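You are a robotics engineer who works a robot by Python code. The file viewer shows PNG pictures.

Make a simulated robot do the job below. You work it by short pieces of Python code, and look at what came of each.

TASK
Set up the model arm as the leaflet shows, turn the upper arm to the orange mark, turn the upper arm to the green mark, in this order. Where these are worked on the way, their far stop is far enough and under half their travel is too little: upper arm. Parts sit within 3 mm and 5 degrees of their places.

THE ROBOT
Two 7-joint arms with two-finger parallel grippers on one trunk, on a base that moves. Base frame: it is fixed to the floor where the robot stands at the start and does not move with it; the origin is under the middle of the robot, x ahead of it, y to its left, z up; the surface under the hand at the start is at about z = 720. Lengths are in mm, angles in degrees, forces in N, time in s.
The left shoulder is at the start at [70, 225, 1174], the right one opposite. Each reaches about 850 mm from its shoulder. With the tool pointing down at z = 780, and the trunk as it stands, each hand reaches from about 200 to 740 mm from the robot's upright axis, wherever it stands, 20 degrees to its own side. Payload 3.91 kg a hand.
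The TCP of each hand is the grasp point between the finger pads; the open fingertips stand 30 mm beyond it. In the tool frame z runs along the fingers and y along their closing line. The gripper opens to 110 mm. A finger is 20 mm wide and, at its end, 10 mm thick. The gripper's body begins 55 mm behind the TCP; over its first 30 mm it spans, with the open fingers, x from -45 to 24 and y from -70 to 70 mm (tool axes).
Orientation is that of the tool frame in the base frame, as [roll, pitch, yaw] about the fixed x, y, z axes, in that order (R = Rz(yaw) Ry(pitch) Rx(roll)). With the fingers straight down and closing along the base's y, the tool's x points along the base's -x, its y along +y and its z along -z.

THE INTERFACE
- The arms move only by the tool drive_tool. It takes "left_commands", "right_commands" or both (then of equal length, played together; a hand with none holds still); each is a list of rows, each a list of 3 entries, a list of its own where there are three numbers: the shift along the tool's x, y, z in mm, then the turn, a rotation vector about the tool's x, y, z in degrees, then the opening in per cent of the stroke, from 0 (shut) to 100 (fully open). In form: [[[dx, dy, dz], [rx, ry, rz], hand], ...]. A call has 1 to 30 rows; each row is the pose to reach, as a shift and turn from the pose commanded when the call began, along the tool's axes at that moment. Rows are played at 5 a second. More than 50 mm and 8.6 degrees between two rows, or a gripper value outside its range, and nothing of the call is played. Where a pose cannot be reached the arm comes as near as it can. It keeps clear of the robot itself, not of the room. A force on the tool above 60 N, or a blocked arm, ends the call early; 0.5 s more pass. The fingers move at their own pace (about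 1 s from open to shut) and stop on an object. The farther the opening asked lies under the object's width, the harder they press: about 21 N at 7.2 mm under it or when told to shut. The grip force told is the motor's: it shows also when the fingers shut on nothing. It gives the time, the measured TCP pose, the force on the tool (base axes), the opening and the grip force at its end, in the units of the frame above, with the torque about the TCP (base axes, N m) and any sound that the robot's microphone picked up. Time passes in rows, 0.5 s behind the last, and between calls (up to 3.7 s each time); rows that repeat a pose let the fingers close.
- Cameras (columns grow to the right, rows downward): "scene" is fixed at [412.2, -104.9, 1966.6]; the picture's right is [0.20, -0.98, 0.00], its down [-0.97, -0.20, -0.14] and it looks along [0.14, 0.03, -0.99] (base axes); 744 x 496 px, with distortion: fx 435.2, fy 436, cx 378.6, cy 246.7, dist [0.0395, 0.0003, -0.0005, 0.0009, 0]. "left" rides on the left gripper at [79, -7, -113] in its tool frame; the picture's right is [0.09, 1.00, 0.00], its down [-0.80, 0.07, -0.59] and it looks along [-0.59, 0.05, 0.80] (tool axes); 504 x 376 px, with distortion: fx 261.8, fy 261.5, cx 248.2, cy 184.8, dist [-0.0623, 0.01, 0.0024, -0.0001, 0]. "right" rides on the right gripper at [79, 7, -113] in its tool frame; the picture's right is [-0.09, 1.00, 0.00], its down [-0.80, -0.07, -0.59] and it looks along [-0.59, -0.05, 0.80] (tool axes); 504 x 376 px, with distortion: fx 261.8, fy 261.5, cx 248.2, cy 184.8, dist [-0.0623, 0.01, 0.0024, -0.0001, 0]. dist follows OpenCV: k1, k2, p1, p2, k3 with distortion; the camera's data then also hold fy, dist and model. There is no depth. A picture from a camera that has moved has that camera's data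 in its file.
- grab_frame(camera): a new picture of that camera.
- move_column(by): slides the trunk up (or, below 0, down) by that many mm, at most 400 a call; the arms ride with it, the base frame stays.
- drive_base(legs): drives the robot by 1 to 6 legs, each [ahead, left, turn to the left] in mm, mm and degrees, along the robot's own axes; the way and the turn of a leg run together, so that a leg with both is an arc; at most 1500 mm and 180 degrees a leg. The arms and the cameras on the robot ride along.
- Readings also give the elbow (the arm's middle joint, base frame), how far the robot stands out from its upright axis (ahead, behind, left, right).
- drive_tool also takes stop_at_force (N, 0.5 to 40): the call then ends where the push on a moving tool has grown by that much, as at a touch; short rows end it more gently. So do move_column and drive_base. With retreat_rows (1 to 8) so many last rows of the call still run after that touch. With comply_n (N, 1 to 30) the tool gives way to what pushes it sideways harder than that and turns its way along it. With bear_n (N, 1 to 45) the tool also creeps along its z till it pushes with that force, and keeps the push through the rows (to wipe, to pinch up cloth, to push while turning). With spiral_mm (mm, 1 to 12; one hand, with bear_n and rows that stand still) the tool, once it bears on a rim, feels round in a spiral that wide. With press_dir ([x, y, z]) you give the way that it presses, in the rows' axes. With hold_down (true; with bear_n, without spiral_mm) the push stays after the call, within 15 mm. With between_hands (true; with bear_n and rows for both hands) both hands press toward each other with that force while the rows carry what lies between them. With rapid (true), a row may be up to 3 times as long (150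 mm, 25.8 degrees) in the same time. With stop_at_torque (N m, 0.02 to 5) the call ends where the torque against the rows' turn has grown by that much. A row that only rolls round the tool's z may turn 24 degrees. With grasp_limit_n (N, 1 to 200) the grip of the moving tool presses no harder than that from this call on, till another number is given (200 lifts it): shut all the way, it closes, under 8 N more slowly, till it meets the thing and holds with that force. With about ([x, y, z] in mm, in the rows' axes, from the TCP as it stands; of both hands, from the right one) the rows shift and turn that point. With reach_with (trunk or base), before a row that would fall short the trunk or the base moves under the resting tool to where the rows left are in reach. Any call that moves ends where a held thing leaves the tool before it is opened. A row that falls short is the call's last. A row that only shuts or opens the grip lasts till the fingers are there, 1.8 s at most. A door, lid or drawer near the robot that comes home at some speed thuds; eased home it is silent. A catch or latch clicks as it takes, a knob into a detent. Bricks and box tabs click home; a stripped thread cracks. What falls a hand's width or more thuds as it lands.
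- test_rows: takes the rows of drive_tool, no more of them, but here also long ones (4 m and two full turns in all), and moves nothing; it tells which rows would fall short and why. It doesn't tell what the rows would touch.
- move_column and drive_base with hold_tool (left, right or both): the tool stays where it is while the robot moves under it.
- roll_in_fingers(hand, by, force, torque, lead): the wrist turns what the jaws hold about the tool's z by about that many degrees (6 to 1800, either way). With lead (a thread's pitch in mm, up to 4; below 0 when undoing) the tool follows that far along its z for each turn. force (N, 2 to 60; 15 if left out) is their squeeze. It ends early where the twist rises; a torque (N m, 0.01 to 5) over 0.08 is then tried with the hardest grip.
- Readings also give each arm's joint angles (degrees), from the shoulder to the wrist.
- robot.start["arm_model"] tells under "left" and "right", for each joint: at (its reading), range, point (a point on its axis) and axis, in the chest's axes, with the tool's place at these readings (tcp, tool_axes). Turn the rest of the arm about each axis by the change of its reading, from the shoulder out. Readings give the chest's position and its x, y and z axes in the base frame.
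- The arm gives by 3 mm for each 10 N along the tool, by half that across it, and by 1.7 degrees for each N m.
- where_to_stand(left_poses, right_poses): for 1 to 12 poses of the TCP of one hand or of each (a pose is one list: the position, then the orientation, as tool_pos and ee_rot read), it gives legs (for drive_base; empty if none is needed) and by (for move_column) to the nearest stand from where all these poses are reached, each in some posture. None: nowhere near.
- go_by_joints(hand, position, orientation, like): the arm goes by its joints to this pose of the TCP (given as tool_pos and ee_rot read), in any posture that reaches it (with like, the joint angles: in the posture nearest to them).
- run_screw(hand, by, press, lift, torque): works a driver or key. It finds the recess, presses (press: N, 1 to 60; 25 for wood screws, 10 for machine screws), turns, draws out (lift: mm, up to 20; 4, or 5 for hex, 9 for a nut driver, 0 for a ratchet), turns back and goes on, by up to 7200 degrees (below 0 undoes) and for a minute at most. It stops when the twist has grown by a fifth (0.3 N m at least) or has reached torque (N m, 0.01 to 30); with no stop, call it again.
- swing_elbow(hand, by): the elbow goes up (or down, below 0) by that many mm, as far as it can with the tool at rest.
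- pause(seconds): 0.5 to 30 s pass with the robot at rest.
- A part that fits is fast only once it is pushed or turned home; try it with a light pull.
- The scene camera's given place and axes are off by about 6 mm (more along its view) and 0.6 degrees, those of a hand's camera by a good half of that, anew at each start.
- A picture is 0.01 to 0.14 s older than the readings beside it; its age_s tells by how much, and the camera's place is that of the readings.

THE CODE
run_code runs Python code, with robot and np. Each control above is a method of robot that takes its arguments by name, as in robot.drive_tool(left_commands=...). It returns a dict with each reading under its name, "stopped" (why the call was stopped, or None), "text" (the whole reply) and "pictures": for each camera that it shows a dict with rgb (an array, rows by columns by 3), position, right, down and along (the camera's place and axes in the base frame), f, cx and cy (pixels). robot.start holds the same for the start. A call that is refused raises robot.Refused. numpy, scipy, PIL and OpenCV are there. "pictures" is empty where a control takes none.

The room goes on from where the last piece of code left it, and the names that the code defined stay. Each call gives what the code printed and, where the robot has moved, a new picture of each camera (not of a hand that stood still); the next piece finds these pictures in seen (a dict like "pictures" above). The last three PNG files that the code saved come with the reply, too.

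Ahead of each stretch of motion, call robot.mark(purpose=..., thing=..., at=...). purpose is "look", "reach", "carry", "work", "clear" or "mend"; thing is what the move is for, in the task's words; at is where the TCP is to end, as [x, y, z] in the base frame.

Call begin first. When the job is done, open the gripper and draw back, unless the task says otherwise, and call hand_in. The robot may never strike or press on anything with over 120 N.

Request:
begin()

```text
The code runs in /workdir/runs/start0.
t: 0.0
left_tool_pos: [480.3, 173.9, 1193.3]
left_ee_rot: [179.9, 0.0, 180.0]
left_ft_force: [1.0, -0.7, -0.4]
left_wrist_torque: [0.0, -0.03, 0.01]
left_gripper_width: 109.8
left_grip_force: 0.1
left_joint angles: [153.5, 20.0, -133.7, 87.9, -83.8, 57.4, 137.2]
left_elbow: [210.2, 314.3, 1421.3]
right_tool_pos: [462.6, -175.2, 1191.6]
right_ee_rot: [180.0, -0.1, -180.0]
right_ft_force: [-1.5, 0.3, 0.3]
right_wrist_torque: [-0.02, -0.02, -0.03]
right_gripper_width: 110.2
right_grip_force: 0.1
right_joint angles: [155.4, 22.8, -132.0, 92.8, -83.8, 56.7, 140.0]
right_elbow: [198.0, -326.9, 1425.9]
trunk travel left (down, up): [-669.0, 271.0]
robot x, y, heading: [-1.8, 3.4, 0.0]
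stands out: [534.0, 265.0, 393.0, 406.0]
chest position: [4.9, 0.6, 1174.0]
chest axes: [[1.0, 0.0, -0.0038], [0.0, 1.0, 0.0], [0.0038, 0.0, 1.0]]
at 0 s; pictures: scene, right, left
```

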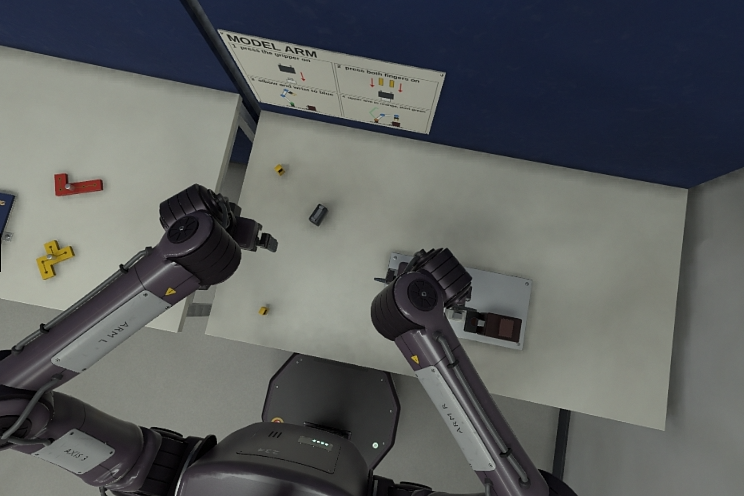

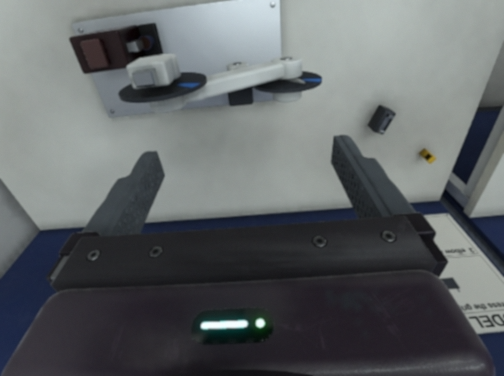

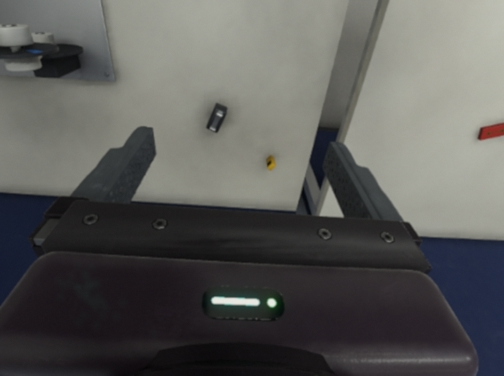

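```python
from PIL import Image
import cv2
print(robot.start.keys())
P=robot.start['pictures']
for k,v in P.items():
    print(k,{a:(b if a!='rgb' else b.shape) for a,b in v.items()})
def crop(rgb,box,s,name):
    im=Image.fromarray(np.asarray(rgb).astype(np.uint8)).crop(box)
    im=im.resize((int(im.width*s),int(im.height*s)),Image.LANCZOS); im.save(name)
crop(P['scene']['rgb'],(210,20,460,145),6,'a.png')
crop(P['scene']['rgb'],(360,230,560,370),6,'b.png')
crop(P['right']['rgb'],(50,0,350,130),5,'c.png')
print(robot.start['arm_model'])
```

```text
dict_keys(['stopped', 'text', 't', 'left_tool_pos', 'left_ee_rot', 'left_ft_force', 'left_wrist_torque', 'left_gripper_width', 'left_grip_force', 'left_joint angles', 'left_elbow', 'right_tool_pos', 'right_ee_rot', 'right_ft_force', 'right_wrist_torque', 'right_gripper_width', 'right_grip_force', 'right_joint angles', 'right_elbow', 'trunk travel left (down, up)', 'robot x, y, heading', 'stands out', 'chest position', 'chest axes', 'pictures', 'arm_model'])
scene {'position': array([ 412.2, -104.9, 1966.6]), 'right': array([ 0.1999, -0.9798,  0.    ]), 'down': array([-0.9697, -0.1978, -0.1436]), 'along': array([ 0.1407,  0.0287, -0.9896]), 'f': 435.2, 'cx': 378.6, 'cy': 246.7, 'fy': 436.0, 'dist': array([ 0.0395,  0.0003, -0.0005,  0.0009,  0.    ]), 'model': 'radial', 'age_s': 0.077, 'rgb': (496, 744, 3)}
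right {'position': array([ 382.5, -168.4, 1306.4]), 'right': array([8.94e-02, 9.96e-01, 8.00e-04]), 'down': array([ 0.8005, -0.0723,  0.5949]), 'along': array([ 0.5926, -0.0525, -0.8037]), 'f': 261.8, 'cx': 248.2, 'cy': 184.8, 'fy': 261.5, 'dist': array([-0.0623,  0.01  ,  0.0024, -0.0001,  0.    ]), 'model': 'radial', 'age_s': 0.027, 'rgb': (376, 504, 3)}
left {'position': array([ 403.7,  166.7, 1306.9]), 'right': array([-0.09  ,  0.996 ,  0.0015]), 'down': array([0.8014, 0.0715, 0.5938]), 'along': array([ 0.5914,  0.0546, -0.8045]), 'f': 261.8, 'cx': 248.2, 'cy': 184.8, 'fy': 261.5, 'dist': array([-0.0623,  0.01  ,  0.0024, -0.0001,  0.    ]), 'model': 'radial', 'age_s': 0.031, 'rgb': (376, 504, 3)}
{'left': {'at': [153.5, 19.97, -133.7, 87.92, -83.77, 57.41, 137.18], 'range': [[-66.0, 170.0], [-23.0, 147.0], [-147.0, 147.0], [2.0, 144.0], [-84.0, 84.0], [-115.0, 115.0], [-172.0, 172.0]], 'point': [[65.6, 155.0, 0.4], [65.6, 225.0, 0.4], [103.0, 255.8, 76.3], [205.0, 313.9, 251.5], [424.7, 131.3, 253.1], [471.2, 174.3, 213.0], [471.6, 174.3, 158.0]], 'axis': [[0.0, -1.0, 0.0], [-0.8966, 0.0, 0.4428], [-0.4162, -0.3416, -0.8427], [0.5437, 0.6494, -0.5317], [-0.3894, -0.3661, -0.8452], [-0.6801, 0.7331, -0.0042], [-0.0065, -0.0003, 1.0]], 'slides': [False, False, False, False, False, False, False], 'tcp': [472.5, 174.3, 23.0], 'tool_axes': [[-1.0, -0.0005, -0.0065], [-0.0005, 1.0, 0.0003], [0.0065, 0.0003, -1.0]]}, 'right': {'at': [155.44, 22.76, -132.04, 92.79, -83.78, 56.69, 139.97], 'range': [[-66.0, 170.0], [-23.0, 147.0], [-147.0, 147.0], [2.0, 144.0], [-84.0, 84.0], [-115.0, 115.0], [-172.0, 172.0]], 'point': [[65.6, -155.0, 0.5], [65.6, -225.0, 0.5], [99.8, -259.8, 76.1], [194.1, -327.3, 252.2], [404.6, -134.1, 253.3], [452.8, -174.4, 212.4], [453.2, -174.4, 157.4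]], 'axis': [[0.0, -1.0, 0.0], [0.9111, 0.0, -0.4121], [0.38, -0.3869, 0.8402], [-0.5699, 0.6175, 0.5421], [0.415, -0.3531, 0.8385], [0.6433, 0.7656, 0.004], [0.0065, -0.0002, -1.0]], 'slides': [False, False, False, False, False, False, False], 'tcp': [454.0, -174.4, 22.4], 'tool_axes': [[-1.0, 0.0002, -0.0065], [0.0002, 1.0, -0.0002], [0.0065, -0.0002, -1.0]]}}
at 0 s; pictures: a.png, b.png, c.png
```

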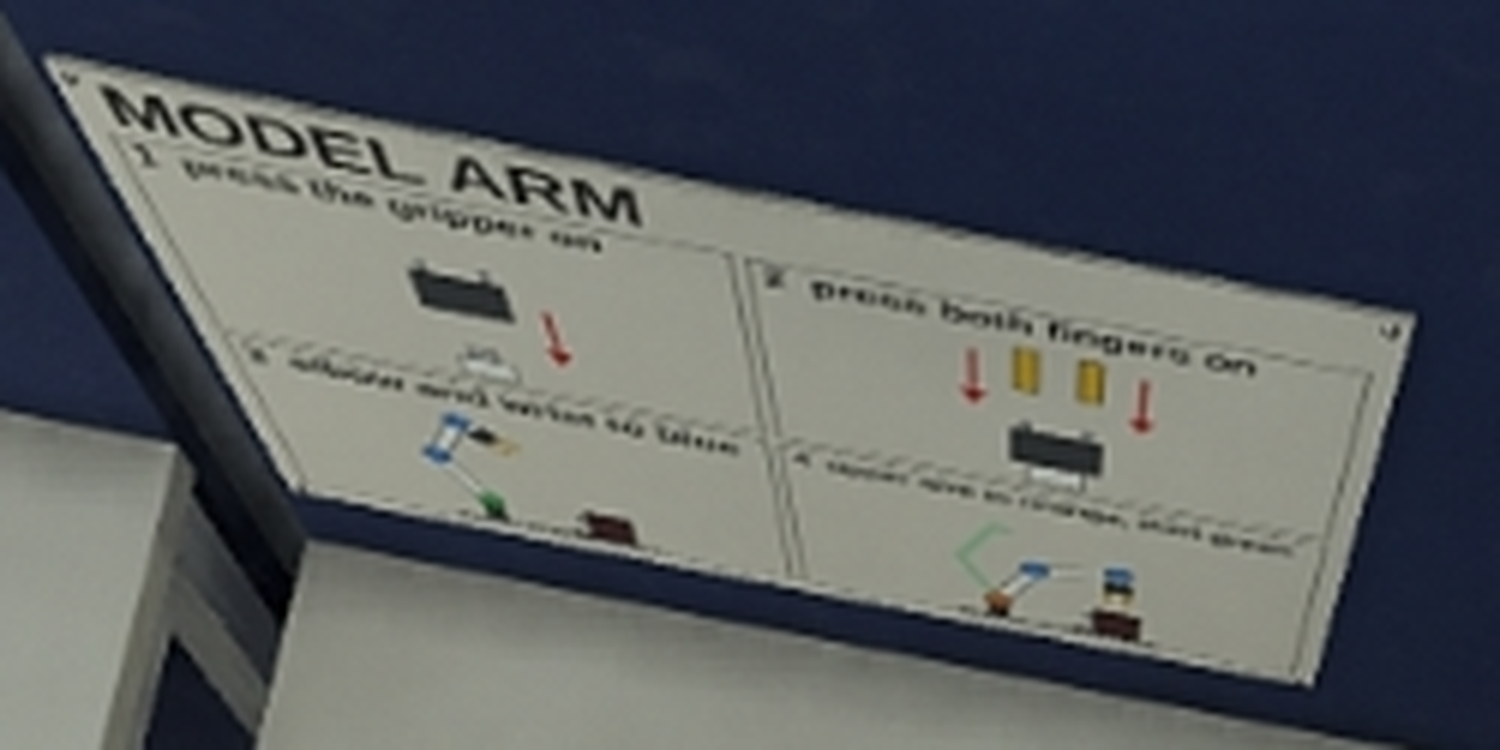

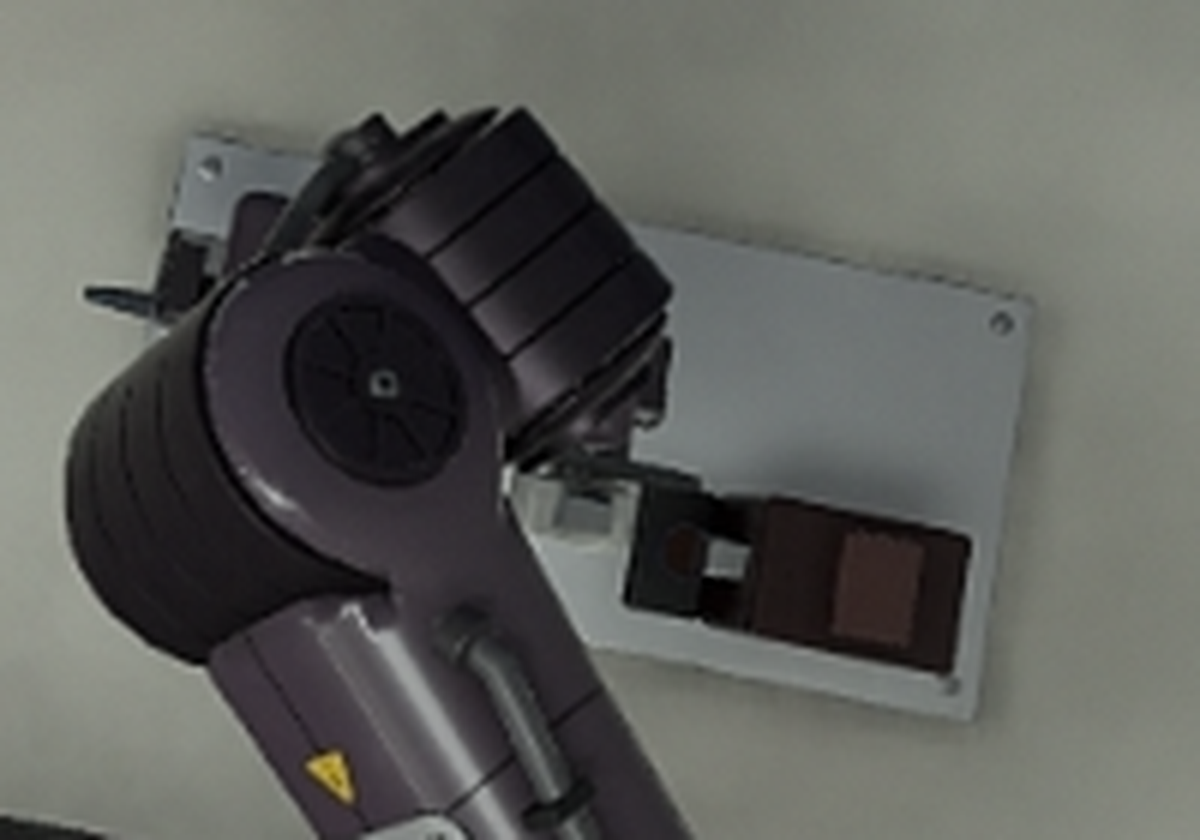

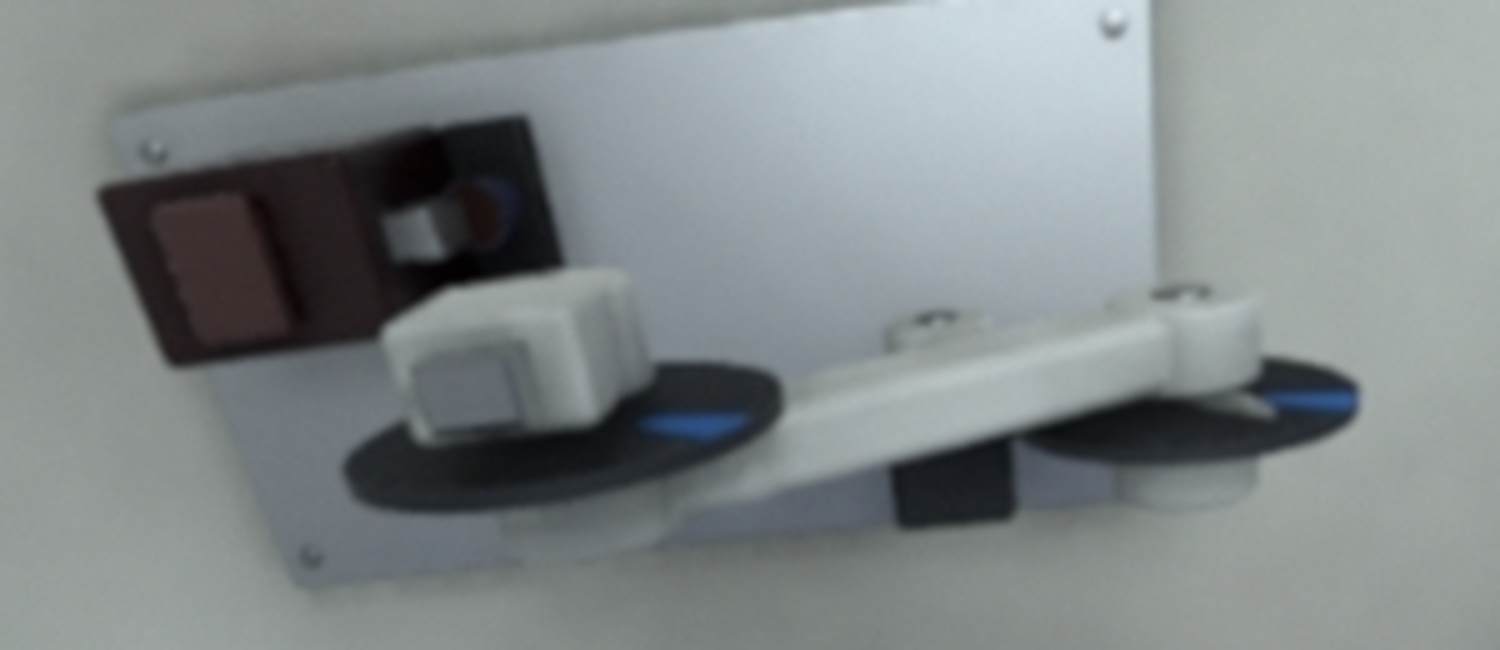

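```python
from scipy.spatial.transform import Rotation as Rot
def avg(cam,n=8):
    L=[robot.grab_frame(camera=cam)['pictures'][cam] for i in range(n)]
    d=dict(L[-1]); d['rgb']=np.mean([np.asarray(l['rgb'],float) for l in L],0)
    return d
def K(c): return np.array([[c['f'],0,c['cx']],[0,c['fy'],c['cy']],[0,0,1.]])
def ray(c,u,v):
    x,y=cv2.undistortPoints(np.array([[[u,v]]],float),K(c),np.array(c['dist']))[0,0]
    d=x*np.array(c['right'])+y*np.array(c['down'])+np.array(c['along'])
    return np.array(c['position'],float),d/np.linalg.norm(d)
def onz(c,u,v,z):
    o,d=ray(c,u,v); return o+d*(z-o[2])/d[2]
def onplane(c,u,v,p,n):
    o,d=ray(c,u,v); return o+d*np.dot(np.array(p)-o,n)/np.dot(d,n)
def proj(c,X):
    X=np.atleast_2d(np.array(X,float))
    R=np.array([c['right'],c['down'],c['along']]); Y=(X-c['position'])@R.T
    x=Y[:,0]/Y[:,2]; y=Y[:,1]/Y[:,2]; k1,k2,p1,p2,k3=c['dist']; r2=x*x+y*y
    s=1+k1*r2+k2*r2*r2+k3*r2**3
    xd=x*s+2*p1*x*y+p2*(r2+2*x*x); yd=y*s+p1*(r2+2*y*y)+2*p2*x*y
    return np.stack([c['f']*xd+c['cx'],c['fy']*yd+c['cy']],1)
def tri(obs):
    A=np.zeros((3,3));b=np.zeros(3);rs=[ray(*o) for o in obs]
    for o,d in rs:
        M=np.eye(3)-np.outer(d,d);A+=M;b+=M@o
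    X=np.linalg.solve(A,b)
    return X.round(1),[round(float(np.linalg.norm(np.cross(X-o,d))),1) for o,d in rs]
def rect(c,origin,ex,ey,w,h,s,name=None):
    uu,vv=np.meshgrid(np.arange(int(w*s))/s,np.arange(int(h*s))/s)
    X=np.array(origin,float)+uu.reshape(-1,1)*np.array(ex)+vv.reshape(-1,1)*np.array(ey)
    p=proj(c,X).reshape(uu.shape+(2,)).astype(np.float32)
    im=cv2.remap(np.asarray(c['rgb'],np.float32),p[...,0],p[...,1],cv2.INTER_CUBIC)
    im=np.clip(im,0,255).astype(np.uint8)
    if name: Image.fromarray(im).save(name)
    return im
from PIL import ImageDraw
def zoom(c,box,s,name=None,gain=1.0,gam=1.0,step=10,pts=None):
    a=np.asarray(c['rgb'],float)
    a=np.clip(255*(a*gain/255)**gam,0,255).astype(np.uint8)
    im=Image.fromarray(a).crop(box); im=im.resize((im.width*s,im.height*s),Image.BICUBIC)
    d=ImageDraw.Draw(im)
    for u in range((box[0]//step+1)*step,box[2],step):
        x=(u-box[0]+.5)*s; d.line([(x,0),(x,6)],fill=(255,0,0)); d.text((x-8,7),str(u),fill=(255,0,0))
    for v in range((box[1]//step+1)*step,box[3],step):
        y=(v-box[1]+.5)*s; d.line([(0,y),(6,y)],fill=(255,0,0)); d.text((8,y-5),str(v),fill=(255,0,0))
    if pts is not None:
        for u,v in pts:
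            x=(u-box[0]+.5)*s;y=(v-box[1]+.5)*s; d.ellipse([x-1.5,y-1.5,x+1.5,y+1.5],fill=(255,0,255))
    if name: im.save(name)
    return im
S0=avg('scene',12);R0=avg('right',12);L0=avg('left',12)
src=np.float32([[217.5,29],[445.5,72.5],[428.5,134],[259,101.5]])
H=cv2.getPerspectiveTransform(src,np.float32([[0,0],[1400,0],[1400,900],[0,900]]))
Image.fromarray(np.clip(cv2.warpPerspective(S0['rgb'].astype(np.float32),H,(1400,900),flags=cv2.INTER_CUBIC)*1.4,0,255).astype(np.uint8)).save('a.png')
zoom(S0,(245,150,345,330),6,'b.png',gain=1.4)
zoom(L0,(0,0,300,190),5,'c.png',gain=1.3)
for n,(u,v) in dict(f1=(280,170),f2=(264,311),g=(318,215),c1=(392,252),c2=(532,280),c3=(522,350),t1=(262,111),t2=(688,188),t3=(665,430),t4=(206,334)).items(): print(n,onz(S0,u,v,725).round())
```

```text
f1 [754. 262. 725.]
f2 [345. 211. 725.]
g [645. 123. 725.]
c1 [ 581. -110.  725.]
c2 [ 582. -514.  725.]
c3 [ 385. -515.  725.]
t1 [921. 356. 725.]
t2 [ 933. -907.  725.]
t3 [ 259. -912.  725.]
t4 [252. 353. 725.]
at 0 s; pictures: a.png, b.png, c.png
```

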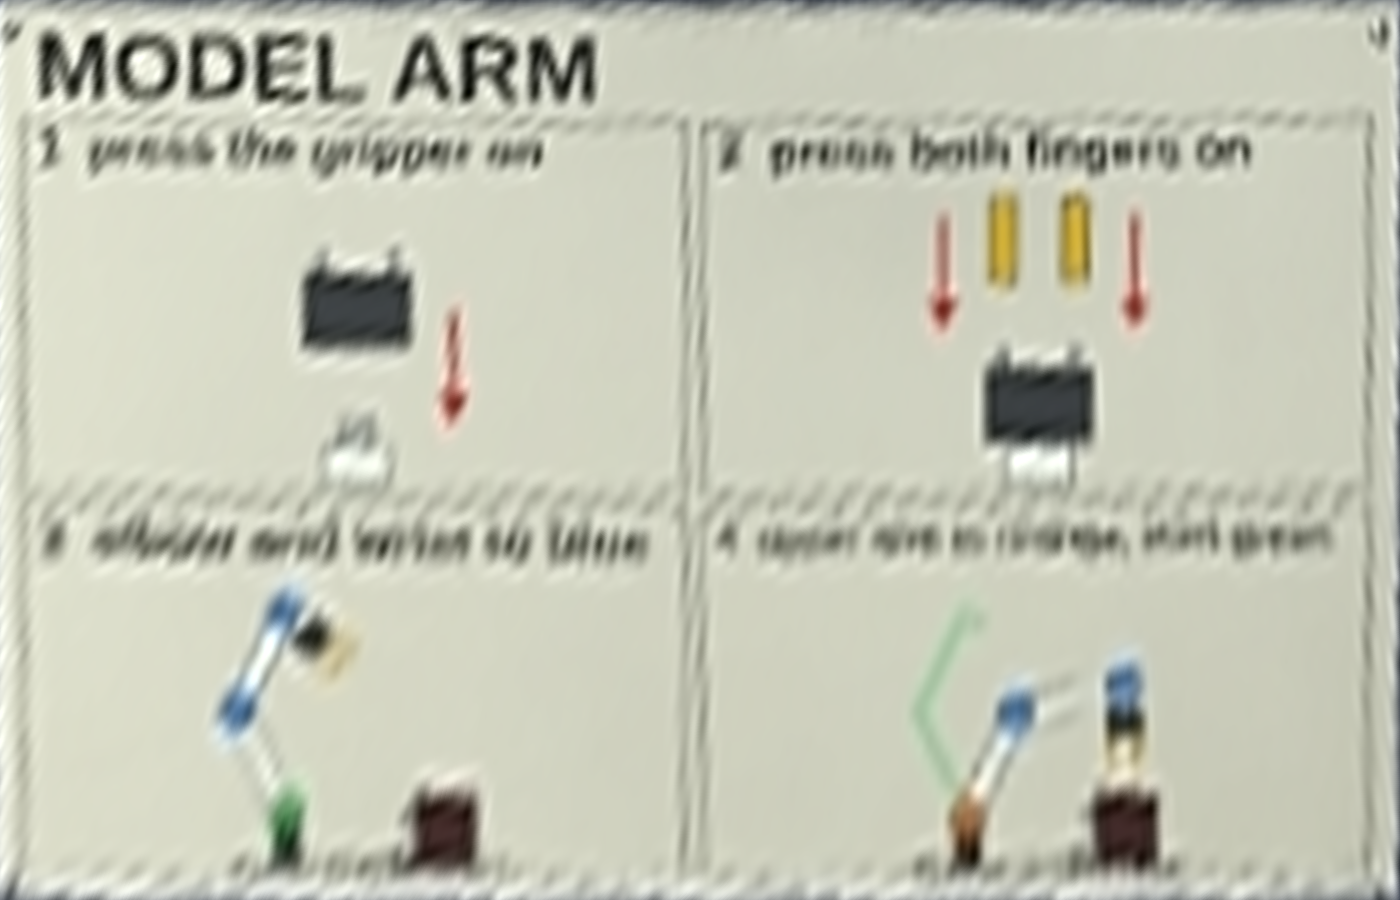

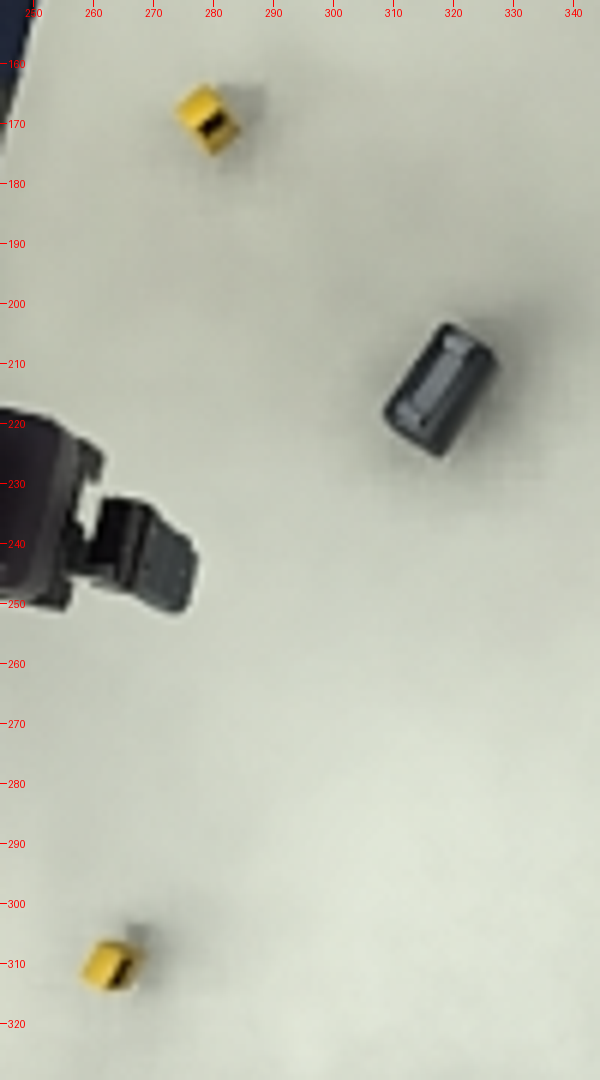

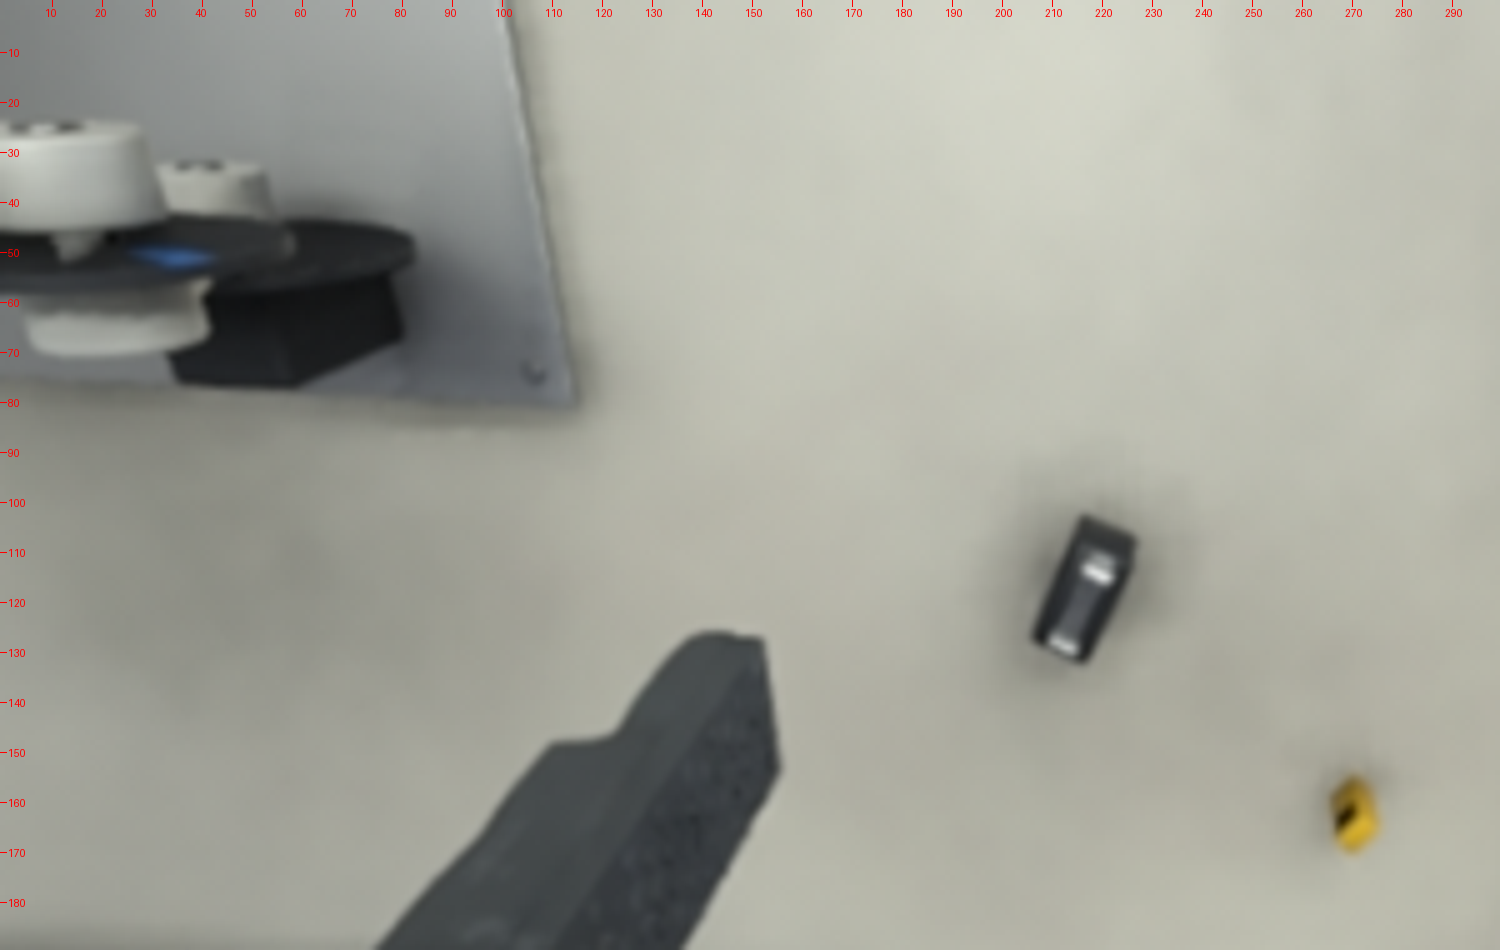

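```python
zoom(R0,(110,40,230,120),12,'a.png',gain=1.2)
zoom(R0,(215,40,335,120),12,'b.png',gain=1.2)
zoom(R0,(350,90,450,180),10,'c.png',gain=1.2)
```

```text
at 0 s; pictures: a.png, b.png, c.png
```

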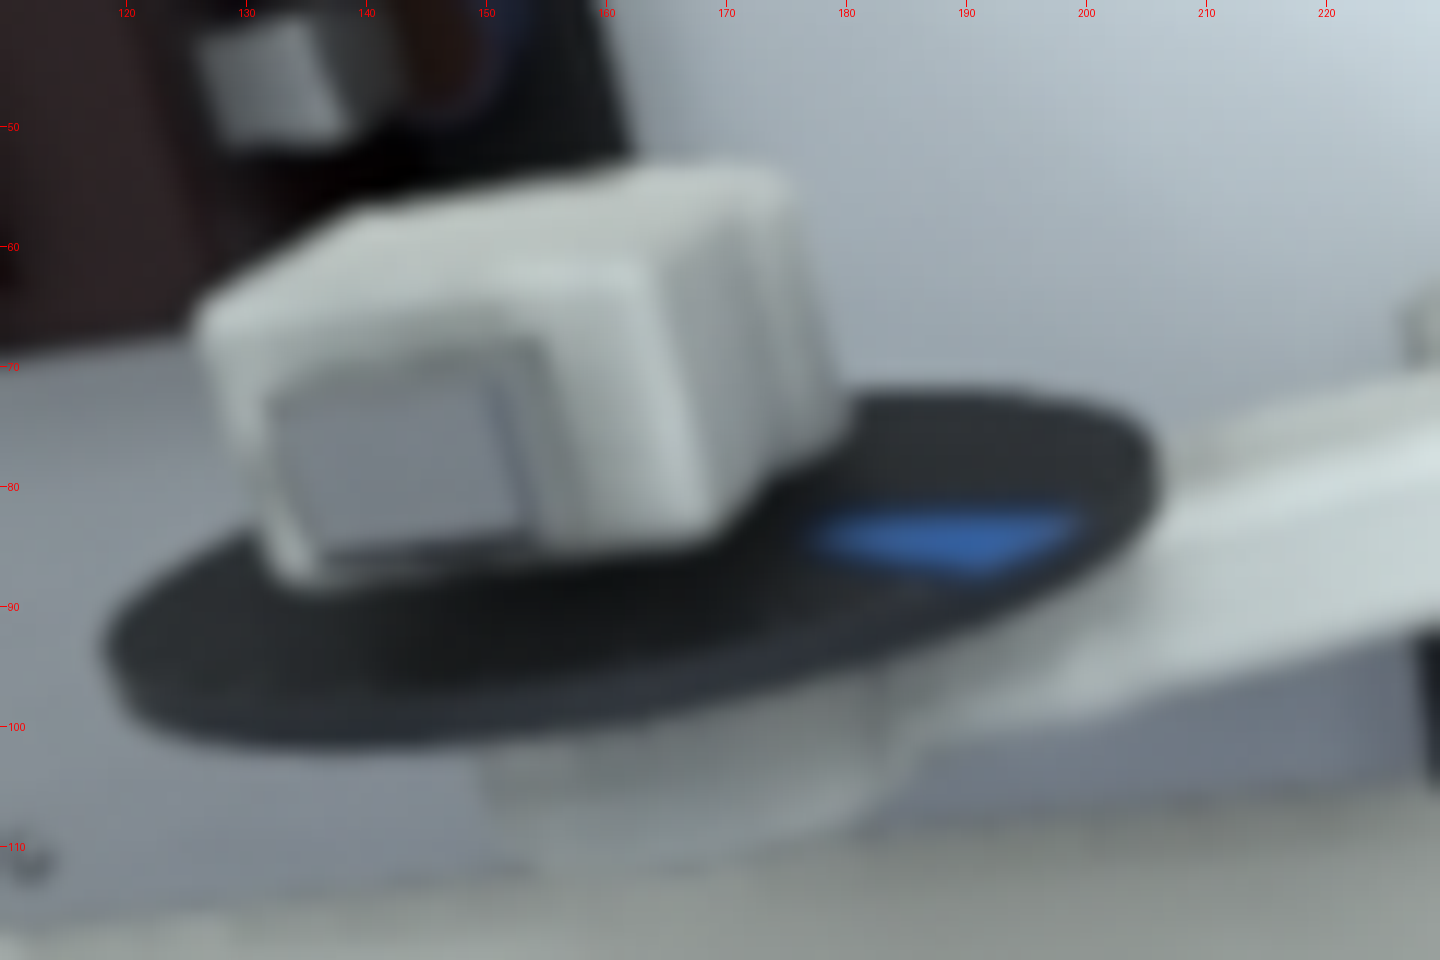

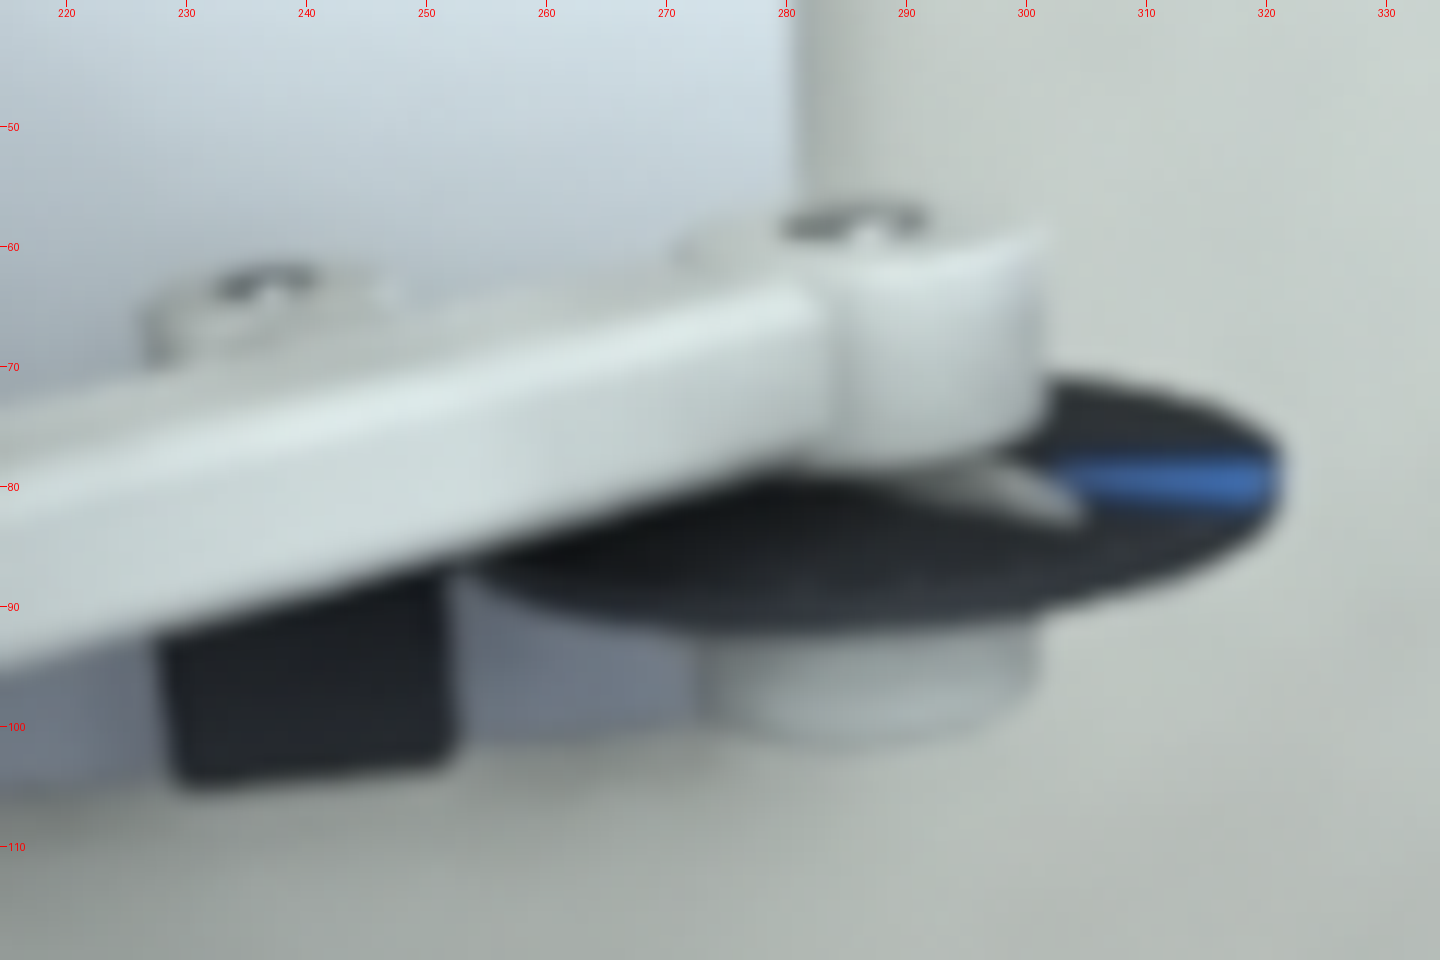

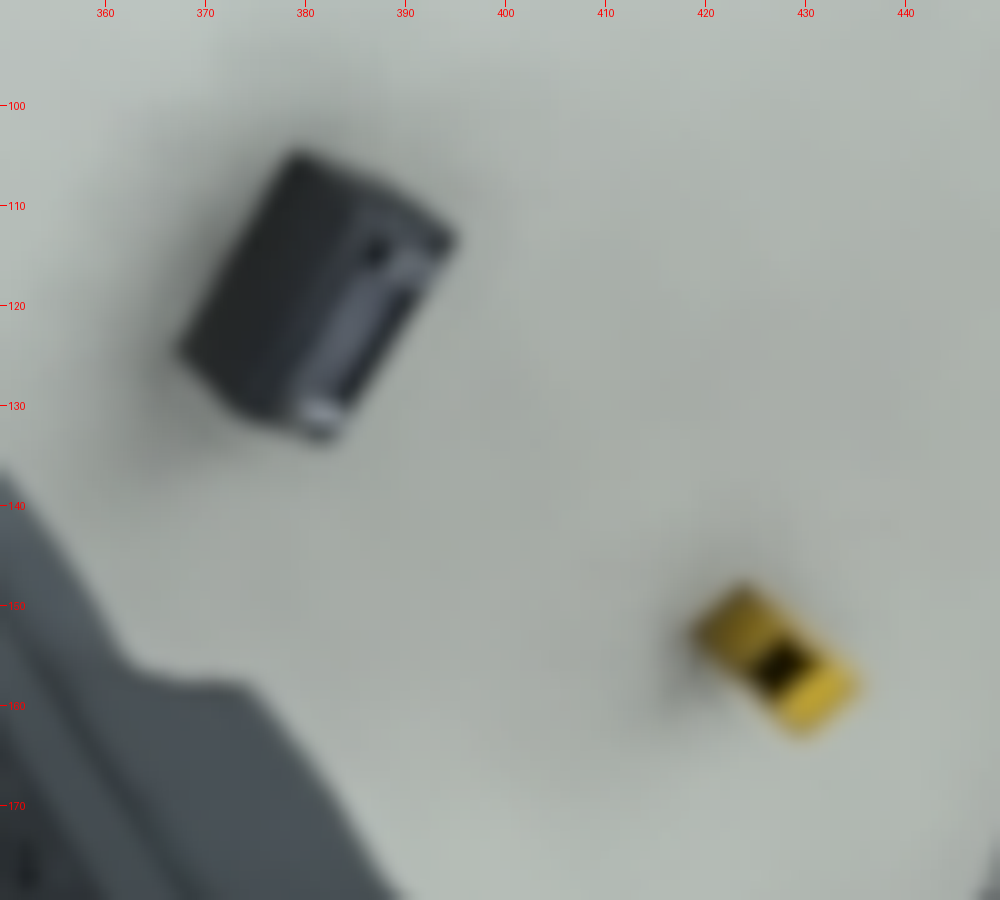

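```python
zoom(S0,(430,285,540,360),12,'a.png',gain=1.5,gam=.8)
zoom(S0,(360,65,420,135),14,'b.png',gain=1.4)
zoom(S0,(365,240,425,300),14,'c.png',gain=1.5,gam=.8)
```

```text
at 0 s; pictures: a.png, b.png, c.png
```

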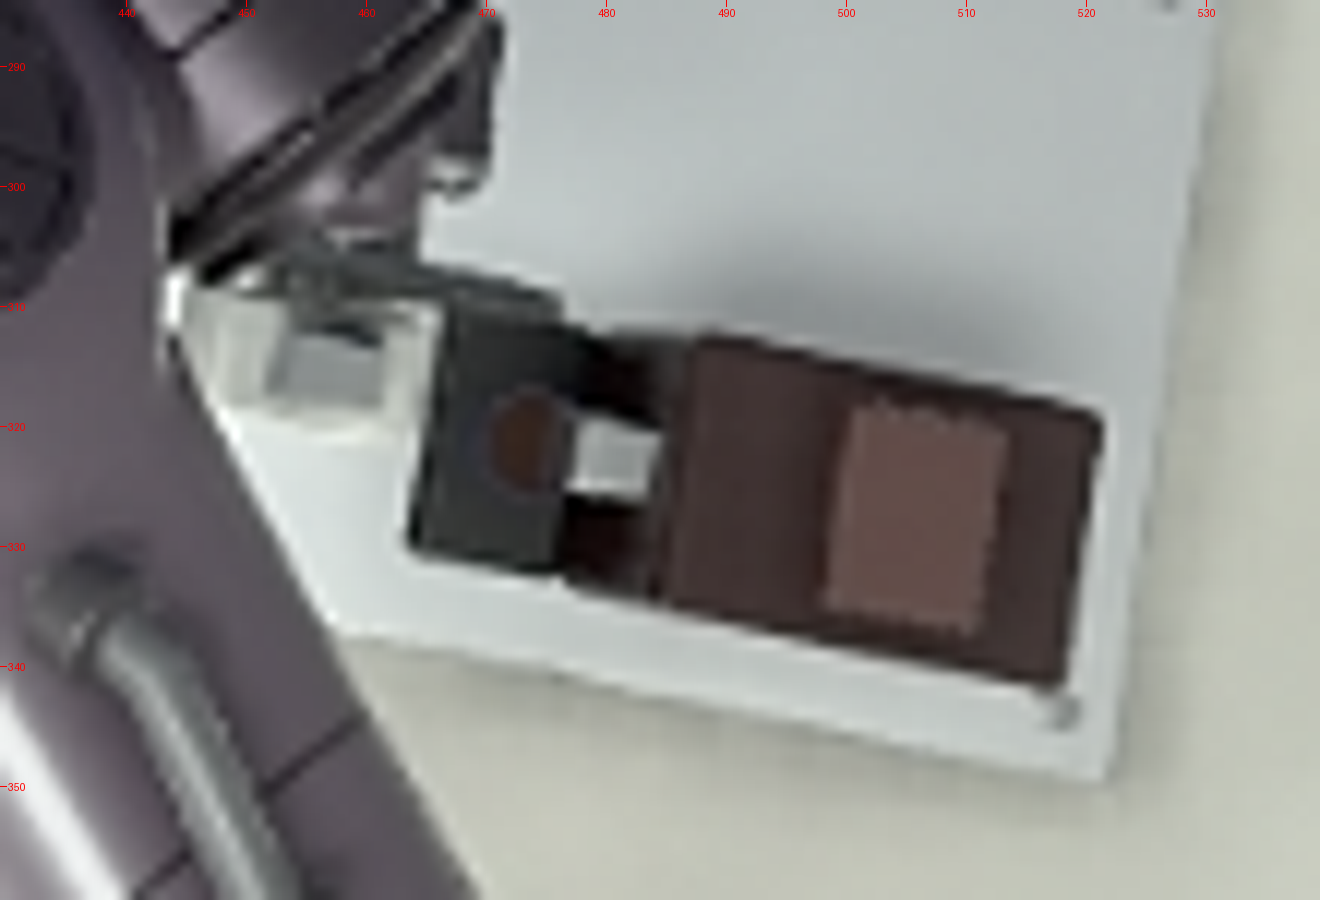

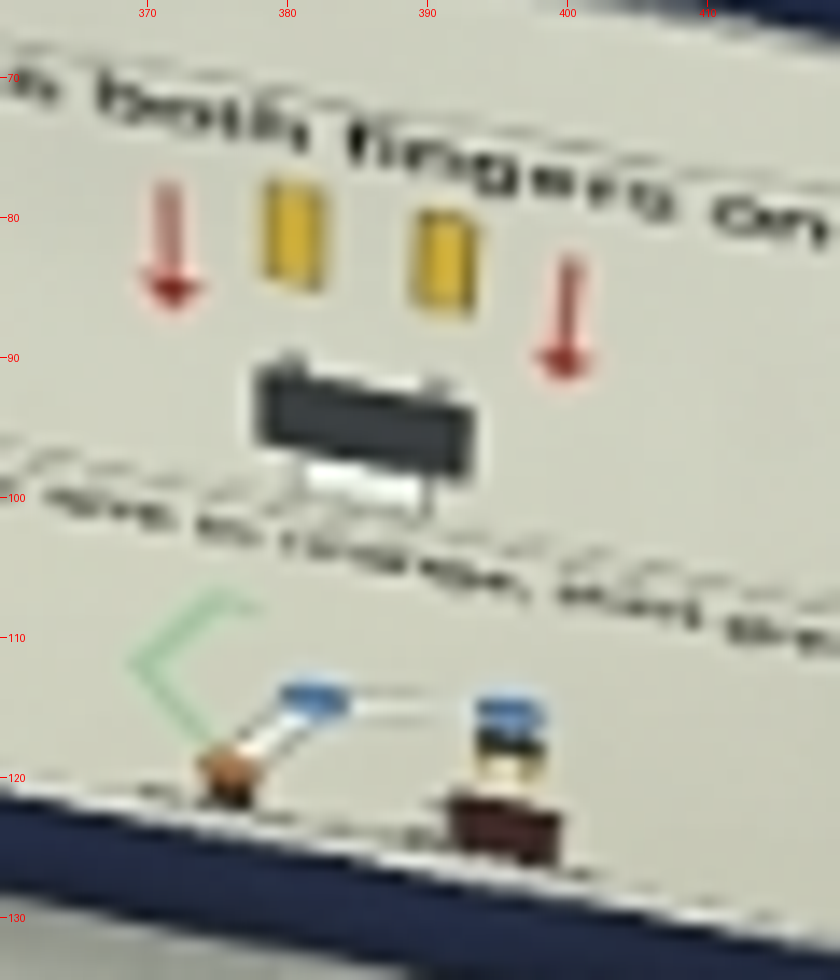

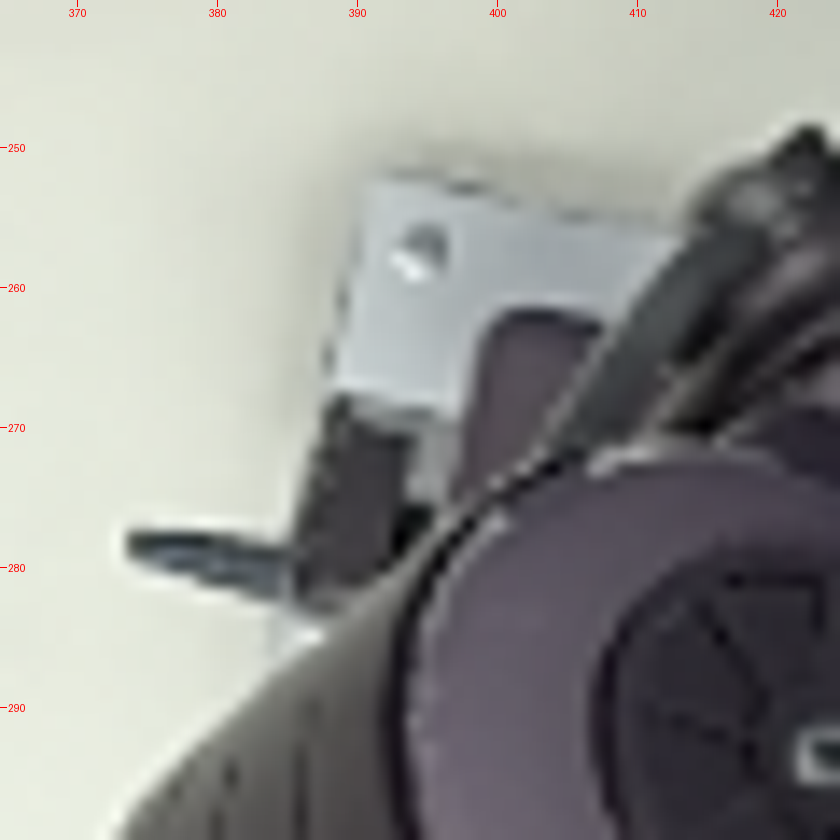

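```python
print('peg',tri([(S0,456.7,315.5),(R0,142.5,78.5)]))
print('elbow',tri([(R0,286,58),(L0,9,25)]))
print('shoulder',tri([(R0,237,63),(L0,40,32.5)]))
print('scr1',tri([(S0,394.5,257.5),(L0,106.5,74)]))
print('scr2',tri([(S0,526.5,283.5),(R0,112,111.5)]))
print('scr3',tri([(S0,518,343.7),(R0,80.4,30)]))
print('gpeg near',tri([(S0,313,218.5),(R0,391,116),(L0,219,114)]),tri([(R0,391,116),(L0,219,114)]))
print('gpeg far',tri([(S0,320.7,206.5),(R0,381.5,131),(L0,212,129)]),tri([(R0,381.5,131),(L0,212,129)]))
print('f1 top',tri([(S0,277.5,167),(R0,431.5,159.5),(L0,271.5,165.5)]),tri([(R0,431.5,159.5),(L0,271.5,165.5)]))
print('f1 pad',tri([(S0,279.7,170),(R0,427.7,156.3),(L0,268.5,162.5)]),tri([(R0,427.7,156.3),(L0,268.5,162.5)]))
print('f2',onz(S0,262,310,765),onz(S0,265,311.3,752))
zoom(S0,(252,298,276,322),36,'a.png',gain=1.4,step=2)
zoom(S0,(268,158,292,182),36,'b.png',gain=1.4,step=2)
zoom(R0,(410,200,504,345),8,'c.png',gain=1.4)
```

```text
peg (array([ 432. , -262.1, 1077. ]), [1.4, 1.4])
elbow (array([ 450. , -125.8,  946.5]), [1.2, 1.2])
shoulder (array([ 479.5, -197.3,  793.2]), [1.9, 1.9])
scr1 (array([ 563.6, -120.7,  730.9]), [3.0, 3.0])
scr2 (array([ 567.8, -498. ,  733.6]), [0.6, 0.6])
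scr3 (array([ 399.2, -500.6,  730.3]), [0.7, 0.7])
gpeg near (array([621.7, 125.3, 764.7]), [3.2, 0.4, 3.5]) (array([618.7, 123.8, 768.1]), [1.5, 1.5])
gpeg far (array([658.7, 111.4, 763.6]), [4.5, 1.4, 4.0]) (array([653.9, 109.4, 768.9]), [0.8, 0.8])
f1 top (array([749.4, 259.8, 755.4]), [3.8, 1.8, 5.1]) (array([742.3, 255.2, 763.2]), [2.3, 2.3])
f1 pad (array([744. , 252.5, 749.1]), [4.1, 1.1, 4.7]) (array([737.4, 247.7, 756.7]), [1.4, 1.4])
f2 [349.03072181 206.51527444 765.        ] [346.54047424 200.97733814 752.        ]
at 0 s; pictures: a.png, b.png, c.png
```

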